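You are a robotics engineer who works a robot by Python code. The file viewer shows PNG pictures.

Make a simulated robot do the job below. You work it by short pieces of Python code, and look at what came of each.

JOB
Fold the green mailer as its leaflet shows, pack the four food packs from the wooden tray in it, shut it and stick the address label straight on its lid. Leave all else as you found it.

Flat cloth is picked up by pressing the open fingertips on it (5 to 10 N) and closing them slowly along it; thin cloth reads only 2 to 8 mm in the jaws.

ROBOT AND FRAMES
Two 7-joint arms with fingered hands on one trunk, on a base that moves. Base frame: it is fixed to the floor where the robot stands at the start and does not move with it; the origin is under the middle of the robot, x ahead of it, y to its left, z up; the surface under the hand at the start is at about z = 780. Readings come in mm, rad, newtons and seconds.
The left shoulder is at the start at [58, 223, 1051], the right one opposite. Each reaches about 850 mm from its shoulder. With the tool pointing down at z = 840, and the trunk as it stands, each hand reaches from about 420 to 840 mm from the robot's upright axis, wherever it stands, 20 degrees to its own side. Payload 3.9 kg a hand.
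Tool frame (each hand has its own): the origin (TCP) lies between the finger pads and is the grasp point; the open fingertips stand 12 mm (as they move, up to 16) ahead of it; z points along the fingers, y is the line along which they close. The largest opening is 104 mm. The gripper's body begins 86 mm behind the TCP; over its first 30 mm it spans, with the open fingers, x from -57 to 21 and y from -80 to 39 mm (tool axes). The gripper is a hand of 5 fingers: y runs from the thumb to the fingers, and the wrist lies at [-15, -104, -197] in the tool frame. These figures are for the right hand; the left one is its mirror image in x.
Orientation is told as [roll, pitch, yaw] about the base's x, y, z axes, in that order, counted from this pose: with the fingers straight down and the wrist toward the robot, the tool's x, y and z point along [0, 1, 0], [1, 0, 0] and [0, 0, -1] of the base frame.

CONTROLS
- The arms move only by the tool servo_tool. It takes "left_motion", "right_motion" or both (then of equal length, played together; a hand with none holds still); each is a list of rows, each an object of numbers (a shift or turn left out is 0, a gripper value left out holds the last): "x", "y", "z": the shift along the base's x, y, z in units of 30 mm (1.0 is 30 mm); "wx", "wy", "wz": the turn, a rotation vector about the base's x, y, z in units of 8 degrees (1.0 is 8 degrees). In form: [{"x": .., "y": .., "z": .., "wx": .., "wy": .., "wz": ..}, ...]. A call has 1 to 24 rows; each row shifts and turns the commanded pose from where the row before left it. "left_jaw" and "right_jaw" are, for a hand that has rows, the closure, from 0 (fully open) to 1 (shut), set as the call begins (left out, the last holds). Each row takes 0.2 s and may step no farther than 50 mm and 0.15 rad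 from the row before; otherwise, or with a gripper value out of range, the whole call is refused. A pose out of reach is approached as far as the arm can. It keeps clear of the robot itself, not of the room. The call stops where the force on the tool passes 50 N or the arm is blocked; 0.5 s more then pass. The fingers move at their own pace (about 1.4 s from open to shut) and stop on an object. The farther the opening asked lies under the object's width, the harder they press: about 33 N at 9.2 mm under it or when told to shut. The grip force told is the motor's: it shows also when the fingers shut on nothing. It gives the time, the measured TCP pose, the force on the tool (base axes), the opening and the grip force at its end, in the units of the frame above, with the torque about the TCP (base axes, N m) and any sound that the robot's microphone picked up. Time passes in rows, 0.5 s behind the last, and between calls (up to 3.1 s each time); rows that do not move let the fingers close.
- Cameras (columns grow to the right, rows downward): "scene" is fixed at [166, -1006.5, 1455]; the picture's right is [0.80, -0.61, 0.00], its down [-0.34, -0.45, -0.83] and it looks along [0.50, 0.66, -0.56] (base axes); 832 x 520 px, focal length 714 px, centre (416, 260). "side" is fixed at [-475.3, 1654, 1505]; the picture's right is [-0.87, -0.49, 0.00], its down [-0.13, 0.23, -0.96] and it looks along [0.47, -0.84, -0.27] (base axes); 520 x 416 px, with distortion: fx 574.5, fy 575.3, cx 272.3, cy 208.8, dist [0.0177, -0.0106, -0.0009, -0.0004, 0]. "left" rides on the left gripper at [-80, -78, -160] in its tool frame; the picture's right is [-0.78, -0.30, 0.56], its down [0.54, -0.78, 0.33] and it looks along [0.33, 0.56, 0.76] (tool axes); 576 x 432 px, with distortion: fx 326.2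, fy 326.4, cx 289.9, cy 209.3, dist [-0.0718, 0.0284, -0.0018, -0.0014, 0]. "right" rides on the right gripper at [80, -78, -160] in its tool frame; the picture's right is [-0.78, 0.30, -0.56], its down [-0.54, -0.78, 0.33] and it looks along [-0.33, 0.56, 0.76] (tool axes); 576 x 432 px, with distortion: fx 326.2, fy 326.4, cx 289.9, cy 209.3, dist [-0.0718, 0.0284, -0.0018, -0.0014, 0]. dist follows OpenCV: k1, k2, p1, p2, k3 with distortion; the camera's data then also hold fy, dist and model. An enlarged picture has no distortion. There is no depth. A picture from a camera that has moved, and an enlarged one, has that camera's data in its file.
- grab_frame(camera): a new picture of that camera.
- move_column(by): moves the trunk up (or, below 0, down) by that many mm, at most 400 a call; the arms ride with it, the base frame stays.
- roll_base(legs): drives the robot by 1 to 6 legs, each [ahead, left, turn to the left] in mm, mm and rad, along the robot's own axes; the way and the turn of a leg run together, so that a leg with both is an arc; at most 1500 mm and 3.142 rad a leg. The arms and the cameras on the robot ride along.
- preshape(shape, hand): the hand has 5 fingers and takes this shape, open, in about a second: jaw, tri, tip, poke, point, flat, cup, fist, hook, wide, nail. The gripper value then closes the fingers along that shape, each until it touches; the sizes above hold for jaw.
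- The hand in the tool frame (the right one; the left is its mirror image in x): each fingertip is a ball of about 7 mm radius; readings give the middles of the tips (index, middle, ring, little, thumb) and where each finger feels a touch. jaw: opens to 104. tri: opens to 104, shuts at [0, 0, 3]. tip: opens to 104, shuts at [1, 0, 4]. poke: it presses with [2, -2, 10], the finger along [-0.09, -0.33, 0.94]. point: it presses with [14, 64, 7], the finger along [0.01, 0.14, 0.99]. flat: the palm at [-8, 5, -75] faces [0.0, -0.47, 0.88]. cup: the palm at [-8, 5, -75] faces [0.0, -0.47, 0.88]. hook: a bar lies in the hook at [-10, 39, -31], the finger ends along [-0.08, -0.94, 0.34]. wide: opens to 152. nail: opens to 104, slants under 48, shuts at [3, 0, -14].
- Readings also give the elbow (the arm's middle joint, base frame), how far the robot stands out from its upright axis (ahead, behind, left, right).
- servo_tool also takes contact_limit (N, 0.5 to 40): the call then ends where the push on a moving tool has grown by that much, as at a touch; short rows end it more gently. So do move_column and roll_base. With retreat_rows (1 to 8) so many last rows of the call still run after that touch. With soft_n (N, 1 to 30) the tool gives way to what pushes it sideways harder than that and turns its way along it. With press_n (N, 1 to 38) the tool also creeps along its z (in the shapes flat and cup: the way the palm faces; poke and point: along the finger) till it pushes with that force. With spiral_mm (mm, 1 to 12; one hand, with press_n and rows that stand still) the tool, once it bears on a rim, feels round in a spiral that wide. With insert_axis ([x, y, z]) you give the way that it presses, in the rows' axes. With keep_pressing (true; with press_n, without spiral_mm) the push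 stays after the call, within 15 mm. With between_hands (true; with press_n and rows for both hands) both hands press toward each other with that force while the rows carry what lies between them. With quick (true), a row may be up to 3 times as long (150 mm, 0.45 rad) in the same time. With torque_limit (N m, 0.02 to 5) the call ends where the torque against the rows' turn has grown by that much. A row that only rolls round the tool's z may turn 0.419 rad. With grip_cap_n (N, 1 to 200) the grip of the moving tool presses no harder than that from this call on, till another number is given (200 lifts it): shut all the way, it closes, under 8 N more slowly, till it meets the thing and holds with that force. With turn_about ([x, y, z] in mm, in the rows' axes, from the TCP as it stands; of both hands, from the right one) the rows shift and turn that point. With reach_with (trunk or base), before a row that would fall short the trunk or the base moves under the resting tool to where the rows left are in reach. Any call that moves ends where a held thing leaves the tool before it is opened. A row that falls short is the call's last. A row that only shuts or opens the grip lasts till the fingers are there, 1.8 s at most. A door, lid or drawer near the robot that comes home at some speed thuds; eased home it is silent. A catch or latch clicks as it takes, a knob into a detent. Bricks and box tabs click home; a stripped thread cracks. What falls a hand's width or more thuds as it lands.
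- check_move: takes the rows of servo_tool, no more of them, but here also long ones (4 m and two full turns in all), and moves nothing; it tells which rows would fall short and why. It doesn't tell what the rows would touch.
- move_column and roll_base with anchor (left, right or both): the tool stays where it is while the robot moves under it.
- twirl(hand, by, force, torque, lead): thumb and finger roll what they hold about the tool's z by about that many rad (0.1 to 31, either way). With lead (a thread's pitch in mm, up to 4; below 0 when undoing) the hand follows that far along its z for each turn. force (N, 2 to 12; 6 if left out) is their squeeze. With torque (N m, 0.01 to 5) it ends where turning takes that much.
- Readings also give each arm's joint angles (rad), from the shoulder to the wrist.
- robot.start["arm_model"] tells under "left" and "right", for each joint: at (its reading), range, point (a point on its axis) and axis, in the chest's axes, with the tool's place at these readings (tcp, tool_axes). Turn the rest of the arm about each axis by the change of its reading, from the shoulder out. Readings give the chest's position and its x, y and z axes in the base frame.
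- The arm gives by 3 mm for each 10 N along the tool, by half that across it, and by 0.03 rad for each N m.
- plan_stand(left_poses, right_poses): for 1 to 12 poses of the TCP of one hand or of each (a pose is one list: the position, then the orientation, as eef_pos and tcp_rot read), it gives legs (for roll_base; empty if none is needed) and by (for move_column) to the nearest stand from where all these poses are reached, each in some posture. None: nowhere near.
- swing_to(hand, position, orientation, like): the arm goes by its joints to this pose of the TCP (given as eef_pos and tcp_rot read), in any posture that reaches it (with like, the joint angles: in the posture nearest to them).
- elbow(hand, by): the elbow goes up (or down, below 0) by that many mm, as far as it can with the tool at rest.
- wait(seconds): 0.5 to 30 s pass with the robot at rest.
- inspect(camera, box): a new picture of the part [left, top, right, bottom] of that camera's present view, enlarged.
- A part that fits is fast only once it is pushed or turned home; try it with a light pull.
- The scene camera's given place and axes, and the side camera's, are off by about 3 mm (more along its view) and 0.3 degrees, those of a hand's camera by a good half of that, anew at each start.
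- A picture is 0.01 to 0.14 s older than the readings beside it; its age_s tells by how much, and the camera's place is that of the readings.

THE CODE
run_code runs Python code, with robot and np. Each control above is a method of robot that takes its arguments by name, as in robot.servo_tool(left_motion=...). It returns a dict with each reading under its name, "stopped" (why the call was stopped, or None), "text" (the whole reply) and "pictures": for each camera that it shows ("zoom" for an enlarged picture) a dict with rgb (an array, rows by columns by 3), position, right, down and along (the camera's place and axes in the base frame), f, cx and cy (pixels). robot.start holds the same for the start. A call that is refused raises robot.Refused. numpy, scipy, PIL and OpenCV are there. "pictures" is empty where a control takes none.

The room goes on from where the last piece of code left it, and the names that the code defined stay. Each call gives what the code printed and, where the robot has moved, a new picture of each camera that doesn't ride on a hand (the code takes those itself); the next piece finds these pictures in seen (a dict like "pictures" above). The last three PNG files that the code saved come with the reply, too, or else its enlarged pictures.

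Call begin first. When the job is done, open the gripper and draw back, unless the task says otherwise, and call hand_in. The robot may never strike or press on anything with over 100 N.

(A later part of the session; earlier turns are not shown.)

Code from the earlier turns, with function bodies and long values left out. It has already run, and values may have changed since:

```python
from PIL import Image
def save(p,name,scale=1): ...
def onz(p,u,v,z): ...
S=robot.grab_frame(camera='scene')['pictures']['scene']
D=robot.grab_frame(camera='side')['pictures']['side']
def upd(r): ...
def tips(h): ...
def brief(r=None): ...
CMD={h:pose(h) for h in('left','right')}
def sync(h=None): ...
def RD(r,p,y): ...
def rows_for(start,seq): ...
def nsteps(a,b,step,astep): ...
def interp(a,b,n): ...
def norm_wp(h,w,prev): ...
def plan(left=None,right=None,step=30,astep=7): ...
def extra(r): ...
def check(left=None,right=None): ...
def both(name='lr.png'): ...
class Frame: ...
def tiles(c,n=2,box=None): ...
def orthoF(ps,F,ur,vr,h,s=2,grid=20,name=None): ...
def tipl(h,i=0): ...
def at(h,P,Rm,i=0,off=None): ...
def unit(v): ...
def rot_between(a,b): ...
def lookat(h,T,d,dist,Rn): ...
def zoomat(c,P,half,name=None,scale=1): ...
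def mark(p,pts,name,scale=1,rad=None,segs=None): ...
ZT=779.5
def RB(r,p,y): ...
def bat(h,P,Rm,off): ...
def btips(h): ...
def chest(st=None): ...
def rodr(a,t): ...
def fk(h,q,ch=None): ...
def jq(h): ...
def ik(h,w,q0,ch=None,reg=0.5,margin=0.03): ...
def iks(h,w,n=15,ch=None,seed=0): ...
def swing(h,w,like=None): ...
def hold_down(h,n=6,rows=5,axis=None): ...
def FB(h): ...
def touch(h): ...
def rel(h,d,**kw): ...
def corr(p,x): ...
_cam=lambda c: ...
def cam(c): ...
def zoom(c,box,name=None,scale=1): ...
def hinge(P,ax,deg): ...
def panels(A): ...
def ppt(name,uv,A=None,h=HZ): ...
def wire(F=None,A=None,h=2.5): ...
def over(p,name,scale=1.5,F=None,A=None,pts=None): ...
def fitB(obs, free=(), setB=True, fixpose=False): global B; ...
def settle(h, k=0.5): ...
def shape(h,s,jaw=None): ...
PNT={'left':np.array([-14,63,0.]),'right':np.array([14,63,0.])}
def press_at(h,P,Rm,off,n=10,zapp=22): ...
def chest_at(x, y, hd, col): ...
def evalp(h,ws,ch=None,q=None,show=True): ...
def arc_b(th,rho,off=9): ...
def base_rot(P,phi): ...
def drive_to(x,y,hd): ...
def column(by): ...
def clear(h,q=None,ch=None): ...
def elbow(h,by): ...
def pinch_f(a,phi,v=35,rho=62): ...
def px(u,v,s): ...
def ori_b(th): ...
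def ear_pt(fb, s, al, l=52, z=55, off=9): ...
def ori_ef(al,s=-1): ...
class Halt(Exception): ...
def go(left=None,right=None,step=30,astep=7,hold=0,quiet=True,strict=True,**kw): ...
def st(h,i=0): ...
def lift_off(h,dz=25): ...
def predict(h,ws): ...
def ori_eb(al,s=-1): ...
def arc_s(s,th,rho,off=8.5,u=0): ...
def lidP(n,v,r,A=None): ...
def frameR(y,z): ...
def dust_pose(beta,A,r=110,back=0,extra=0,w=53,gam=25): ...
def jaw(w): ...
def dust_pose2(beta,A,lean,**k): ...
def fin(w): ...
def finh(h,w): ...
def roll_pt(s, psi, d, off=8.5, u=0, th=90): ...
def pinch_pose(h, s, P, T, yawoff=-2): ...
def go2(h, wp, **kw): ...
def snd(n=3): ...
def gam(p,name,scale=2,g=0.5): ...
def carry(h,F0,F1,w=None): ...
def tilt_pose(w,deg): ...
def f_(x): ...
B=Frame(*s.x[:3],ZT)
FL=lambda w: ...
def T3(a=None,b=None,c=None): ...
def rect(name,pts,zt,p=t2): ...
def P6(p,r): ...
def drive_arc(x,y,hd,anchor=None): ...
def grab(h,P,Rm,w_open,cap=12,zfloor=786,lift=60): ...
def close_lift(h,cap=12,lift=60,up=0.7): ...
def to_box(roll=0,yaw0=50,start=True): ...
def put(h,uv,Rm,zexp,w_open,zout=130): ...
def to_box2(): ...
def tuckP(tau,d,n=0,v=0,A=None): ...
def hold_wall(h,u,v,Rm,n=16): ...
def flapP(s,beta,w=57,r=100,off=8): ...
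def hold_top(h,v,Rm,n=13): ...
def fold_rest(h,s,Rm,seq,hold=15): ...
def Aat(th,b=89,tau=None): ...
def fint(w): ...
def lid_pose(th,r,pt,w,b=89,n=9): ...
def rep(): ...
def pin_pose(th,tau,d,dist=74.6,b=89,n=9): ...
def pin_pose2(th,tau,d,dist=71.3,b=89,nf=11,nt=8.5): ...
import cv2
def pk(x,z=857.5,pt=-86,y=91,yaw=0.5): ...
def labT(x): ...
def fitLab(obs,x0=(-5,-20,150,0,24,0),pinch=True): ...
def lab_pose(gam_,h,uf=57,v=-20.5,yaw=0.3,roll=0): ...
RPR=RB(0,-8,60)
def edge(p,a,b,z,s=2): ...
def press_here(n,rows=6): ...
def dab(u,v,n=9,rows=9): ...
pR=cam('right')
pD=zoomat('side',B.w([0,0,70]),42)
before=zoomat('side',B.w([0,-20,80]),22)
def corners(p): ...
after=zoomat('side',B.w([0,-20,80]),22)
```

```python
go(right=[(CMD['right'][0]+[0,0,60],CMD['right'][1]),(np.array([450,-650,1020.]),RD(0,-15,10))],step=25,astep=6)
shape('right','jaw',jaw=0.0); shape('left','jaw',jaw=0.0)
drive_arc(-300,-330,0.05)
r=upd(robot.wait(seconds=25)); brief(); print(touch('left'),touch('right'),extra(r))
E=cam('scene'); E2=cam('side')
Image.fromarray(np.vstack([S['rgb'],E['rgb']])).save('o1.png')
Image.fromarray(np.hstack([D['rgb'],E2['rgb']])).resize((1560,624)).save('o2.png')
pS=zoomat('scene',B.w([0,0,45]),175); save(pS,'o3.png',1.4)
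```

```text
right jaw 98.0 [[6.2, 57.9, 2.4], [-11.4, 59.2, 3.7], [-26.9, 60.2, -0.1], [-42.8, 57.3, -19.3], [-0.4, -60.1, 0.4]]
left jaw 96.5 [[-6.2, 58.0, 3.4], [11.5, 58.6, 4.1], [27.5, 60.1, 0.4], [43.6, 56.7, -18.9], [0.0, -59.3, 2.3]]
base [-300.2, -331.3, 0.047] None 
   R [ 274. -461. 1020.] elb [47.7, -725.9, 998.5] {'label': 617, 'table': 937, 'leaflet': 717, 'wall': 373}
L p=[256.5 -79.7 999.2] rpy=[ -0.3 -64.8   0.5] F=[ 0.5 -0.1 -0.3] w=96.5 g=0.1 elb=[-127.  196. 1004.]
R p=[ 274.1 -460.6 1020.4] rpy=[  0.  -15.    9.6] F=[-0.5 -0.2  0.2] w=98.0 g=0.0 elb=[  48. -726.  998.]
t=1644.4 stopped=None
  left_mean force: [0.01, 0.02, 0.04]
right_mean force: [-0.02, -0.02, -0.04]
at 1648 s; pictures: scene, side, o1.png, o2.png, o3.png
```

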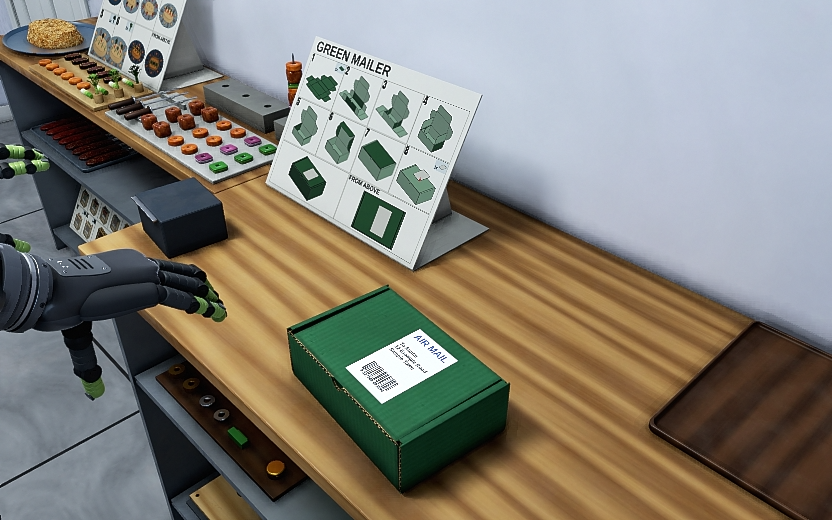

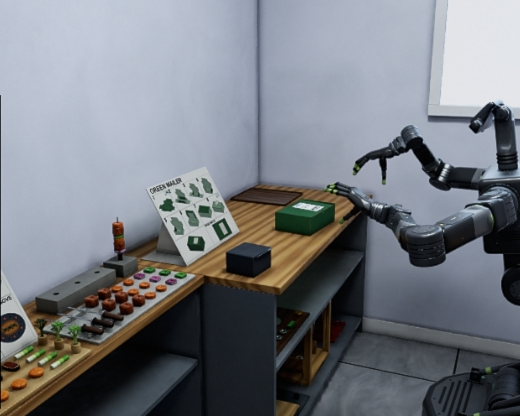

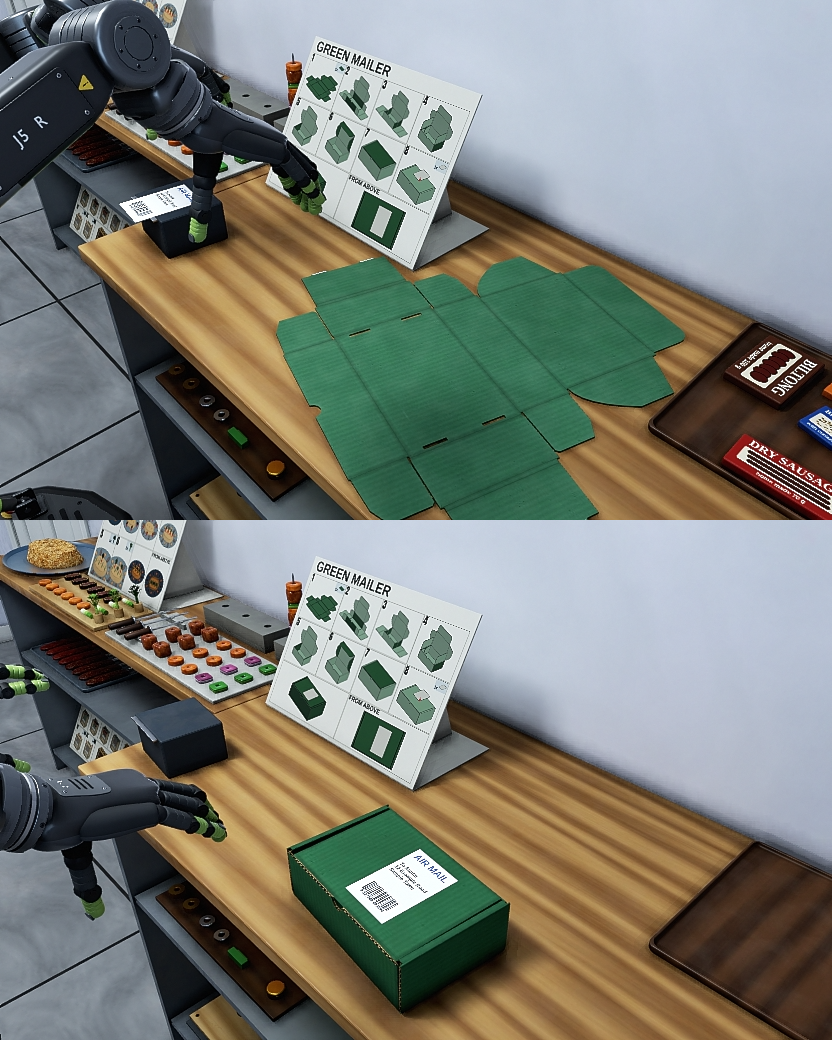

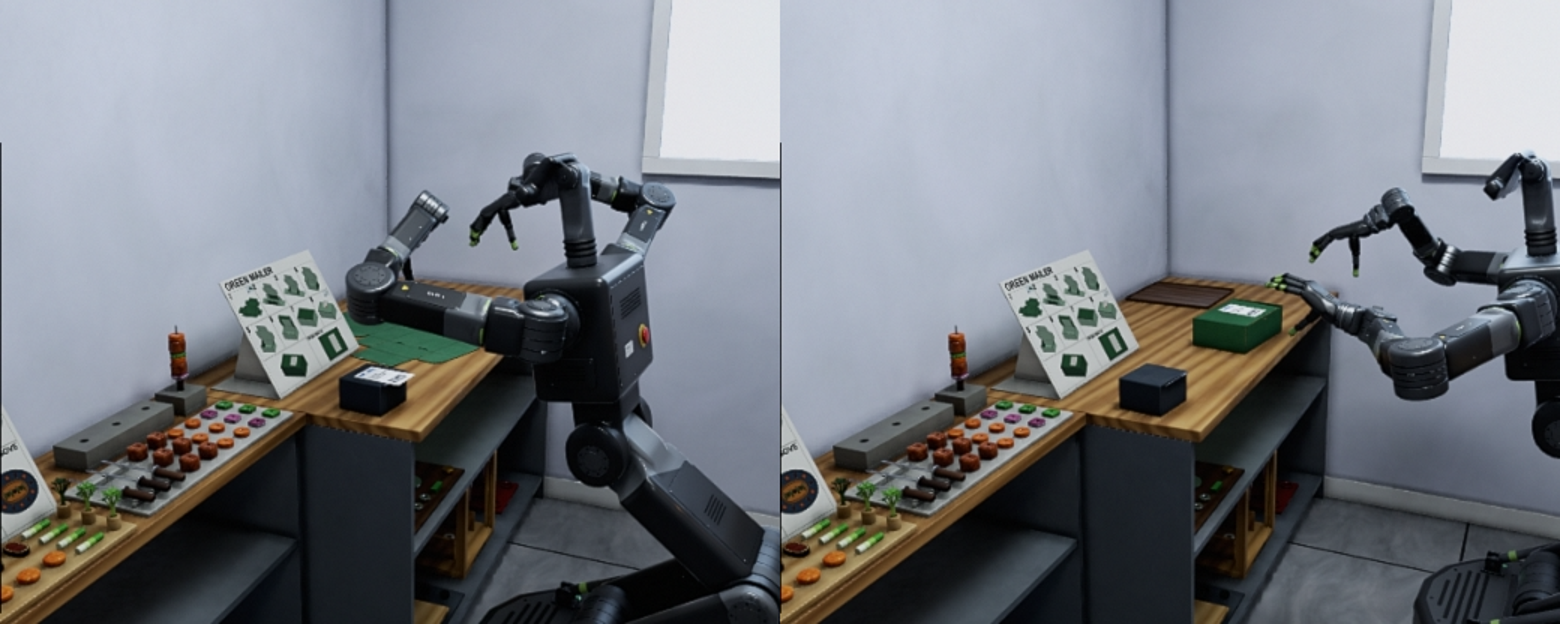

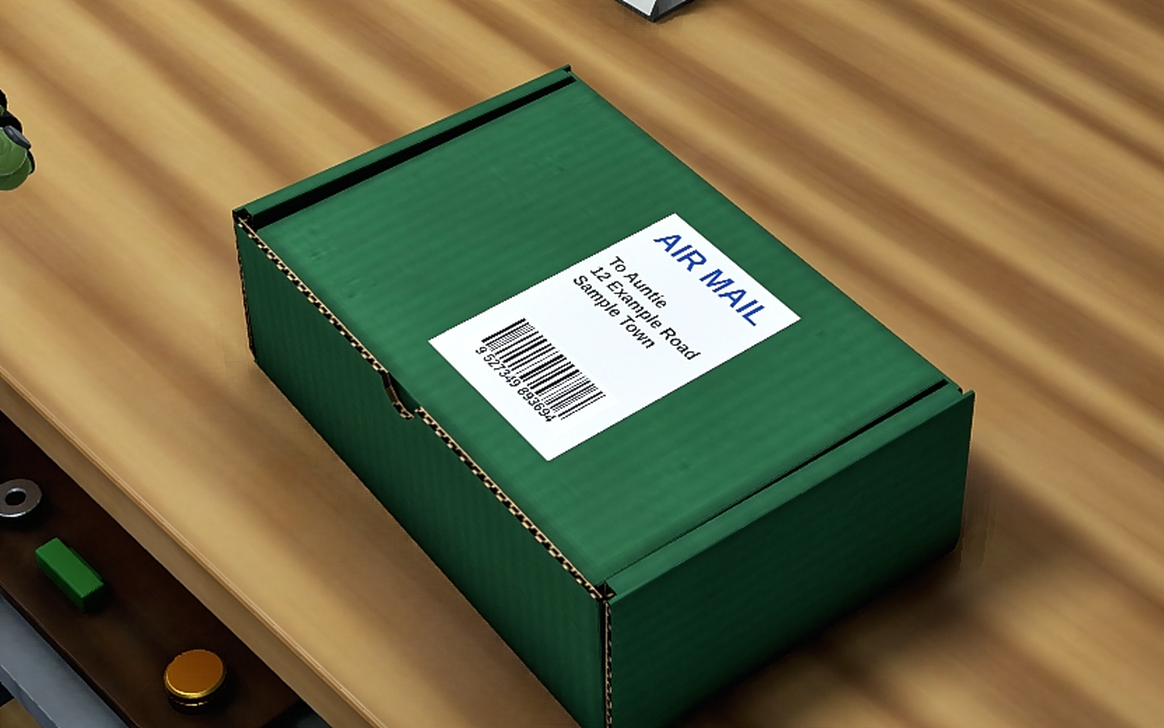

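```python
def onlid(uv):
    z=78
    for i in range(4):
        P=B.l(onz(pS,*px(*uv,1.4),ZT+z)); z=78.3+0.033*P[0]
    return P
def ed(n,a,b):
    A=onlid(a);C=onlid(b);d=C-A; print(n,A.round(1),C.round(1),round(np.degrees(np.arctan2(d[1],d[0])),2))
ed('label left',(428,341),(676,214)); ed('label right',(549,461),(800,318)); ed('label far',(800,318),(676,214))
ed('lid left',(258,233),(576,80)); ed('lid back',(958,385),(577,80))
print('centre',np.mean([onlid(x) for x in ((428,341),(676,214),(549,461),(800,318))],0).round(1))
```

```text
label left [-57.5  18.2  76.4] [56.8 17.3 80.2] -0.47
label right [-56.8 -58.5  76.4] [ 56.9 -58.   80.2] 0.22
label far [ 56.9 -58.   80.2] [56.8 17.3 80.2] 90.05
lid left [-76.8 110.6  75.8] [ 76.3 111.8  80.8] 0.44
lid back [  78.6 -119.8   80.9] [ 76.6 111.5  80.8] 90.5
centre [ -0.1 -20.3  78.3]
at 1648 s; pictures: none, as the robot has not moved
```

Request:
hand_in()

```text
Handed in.
```

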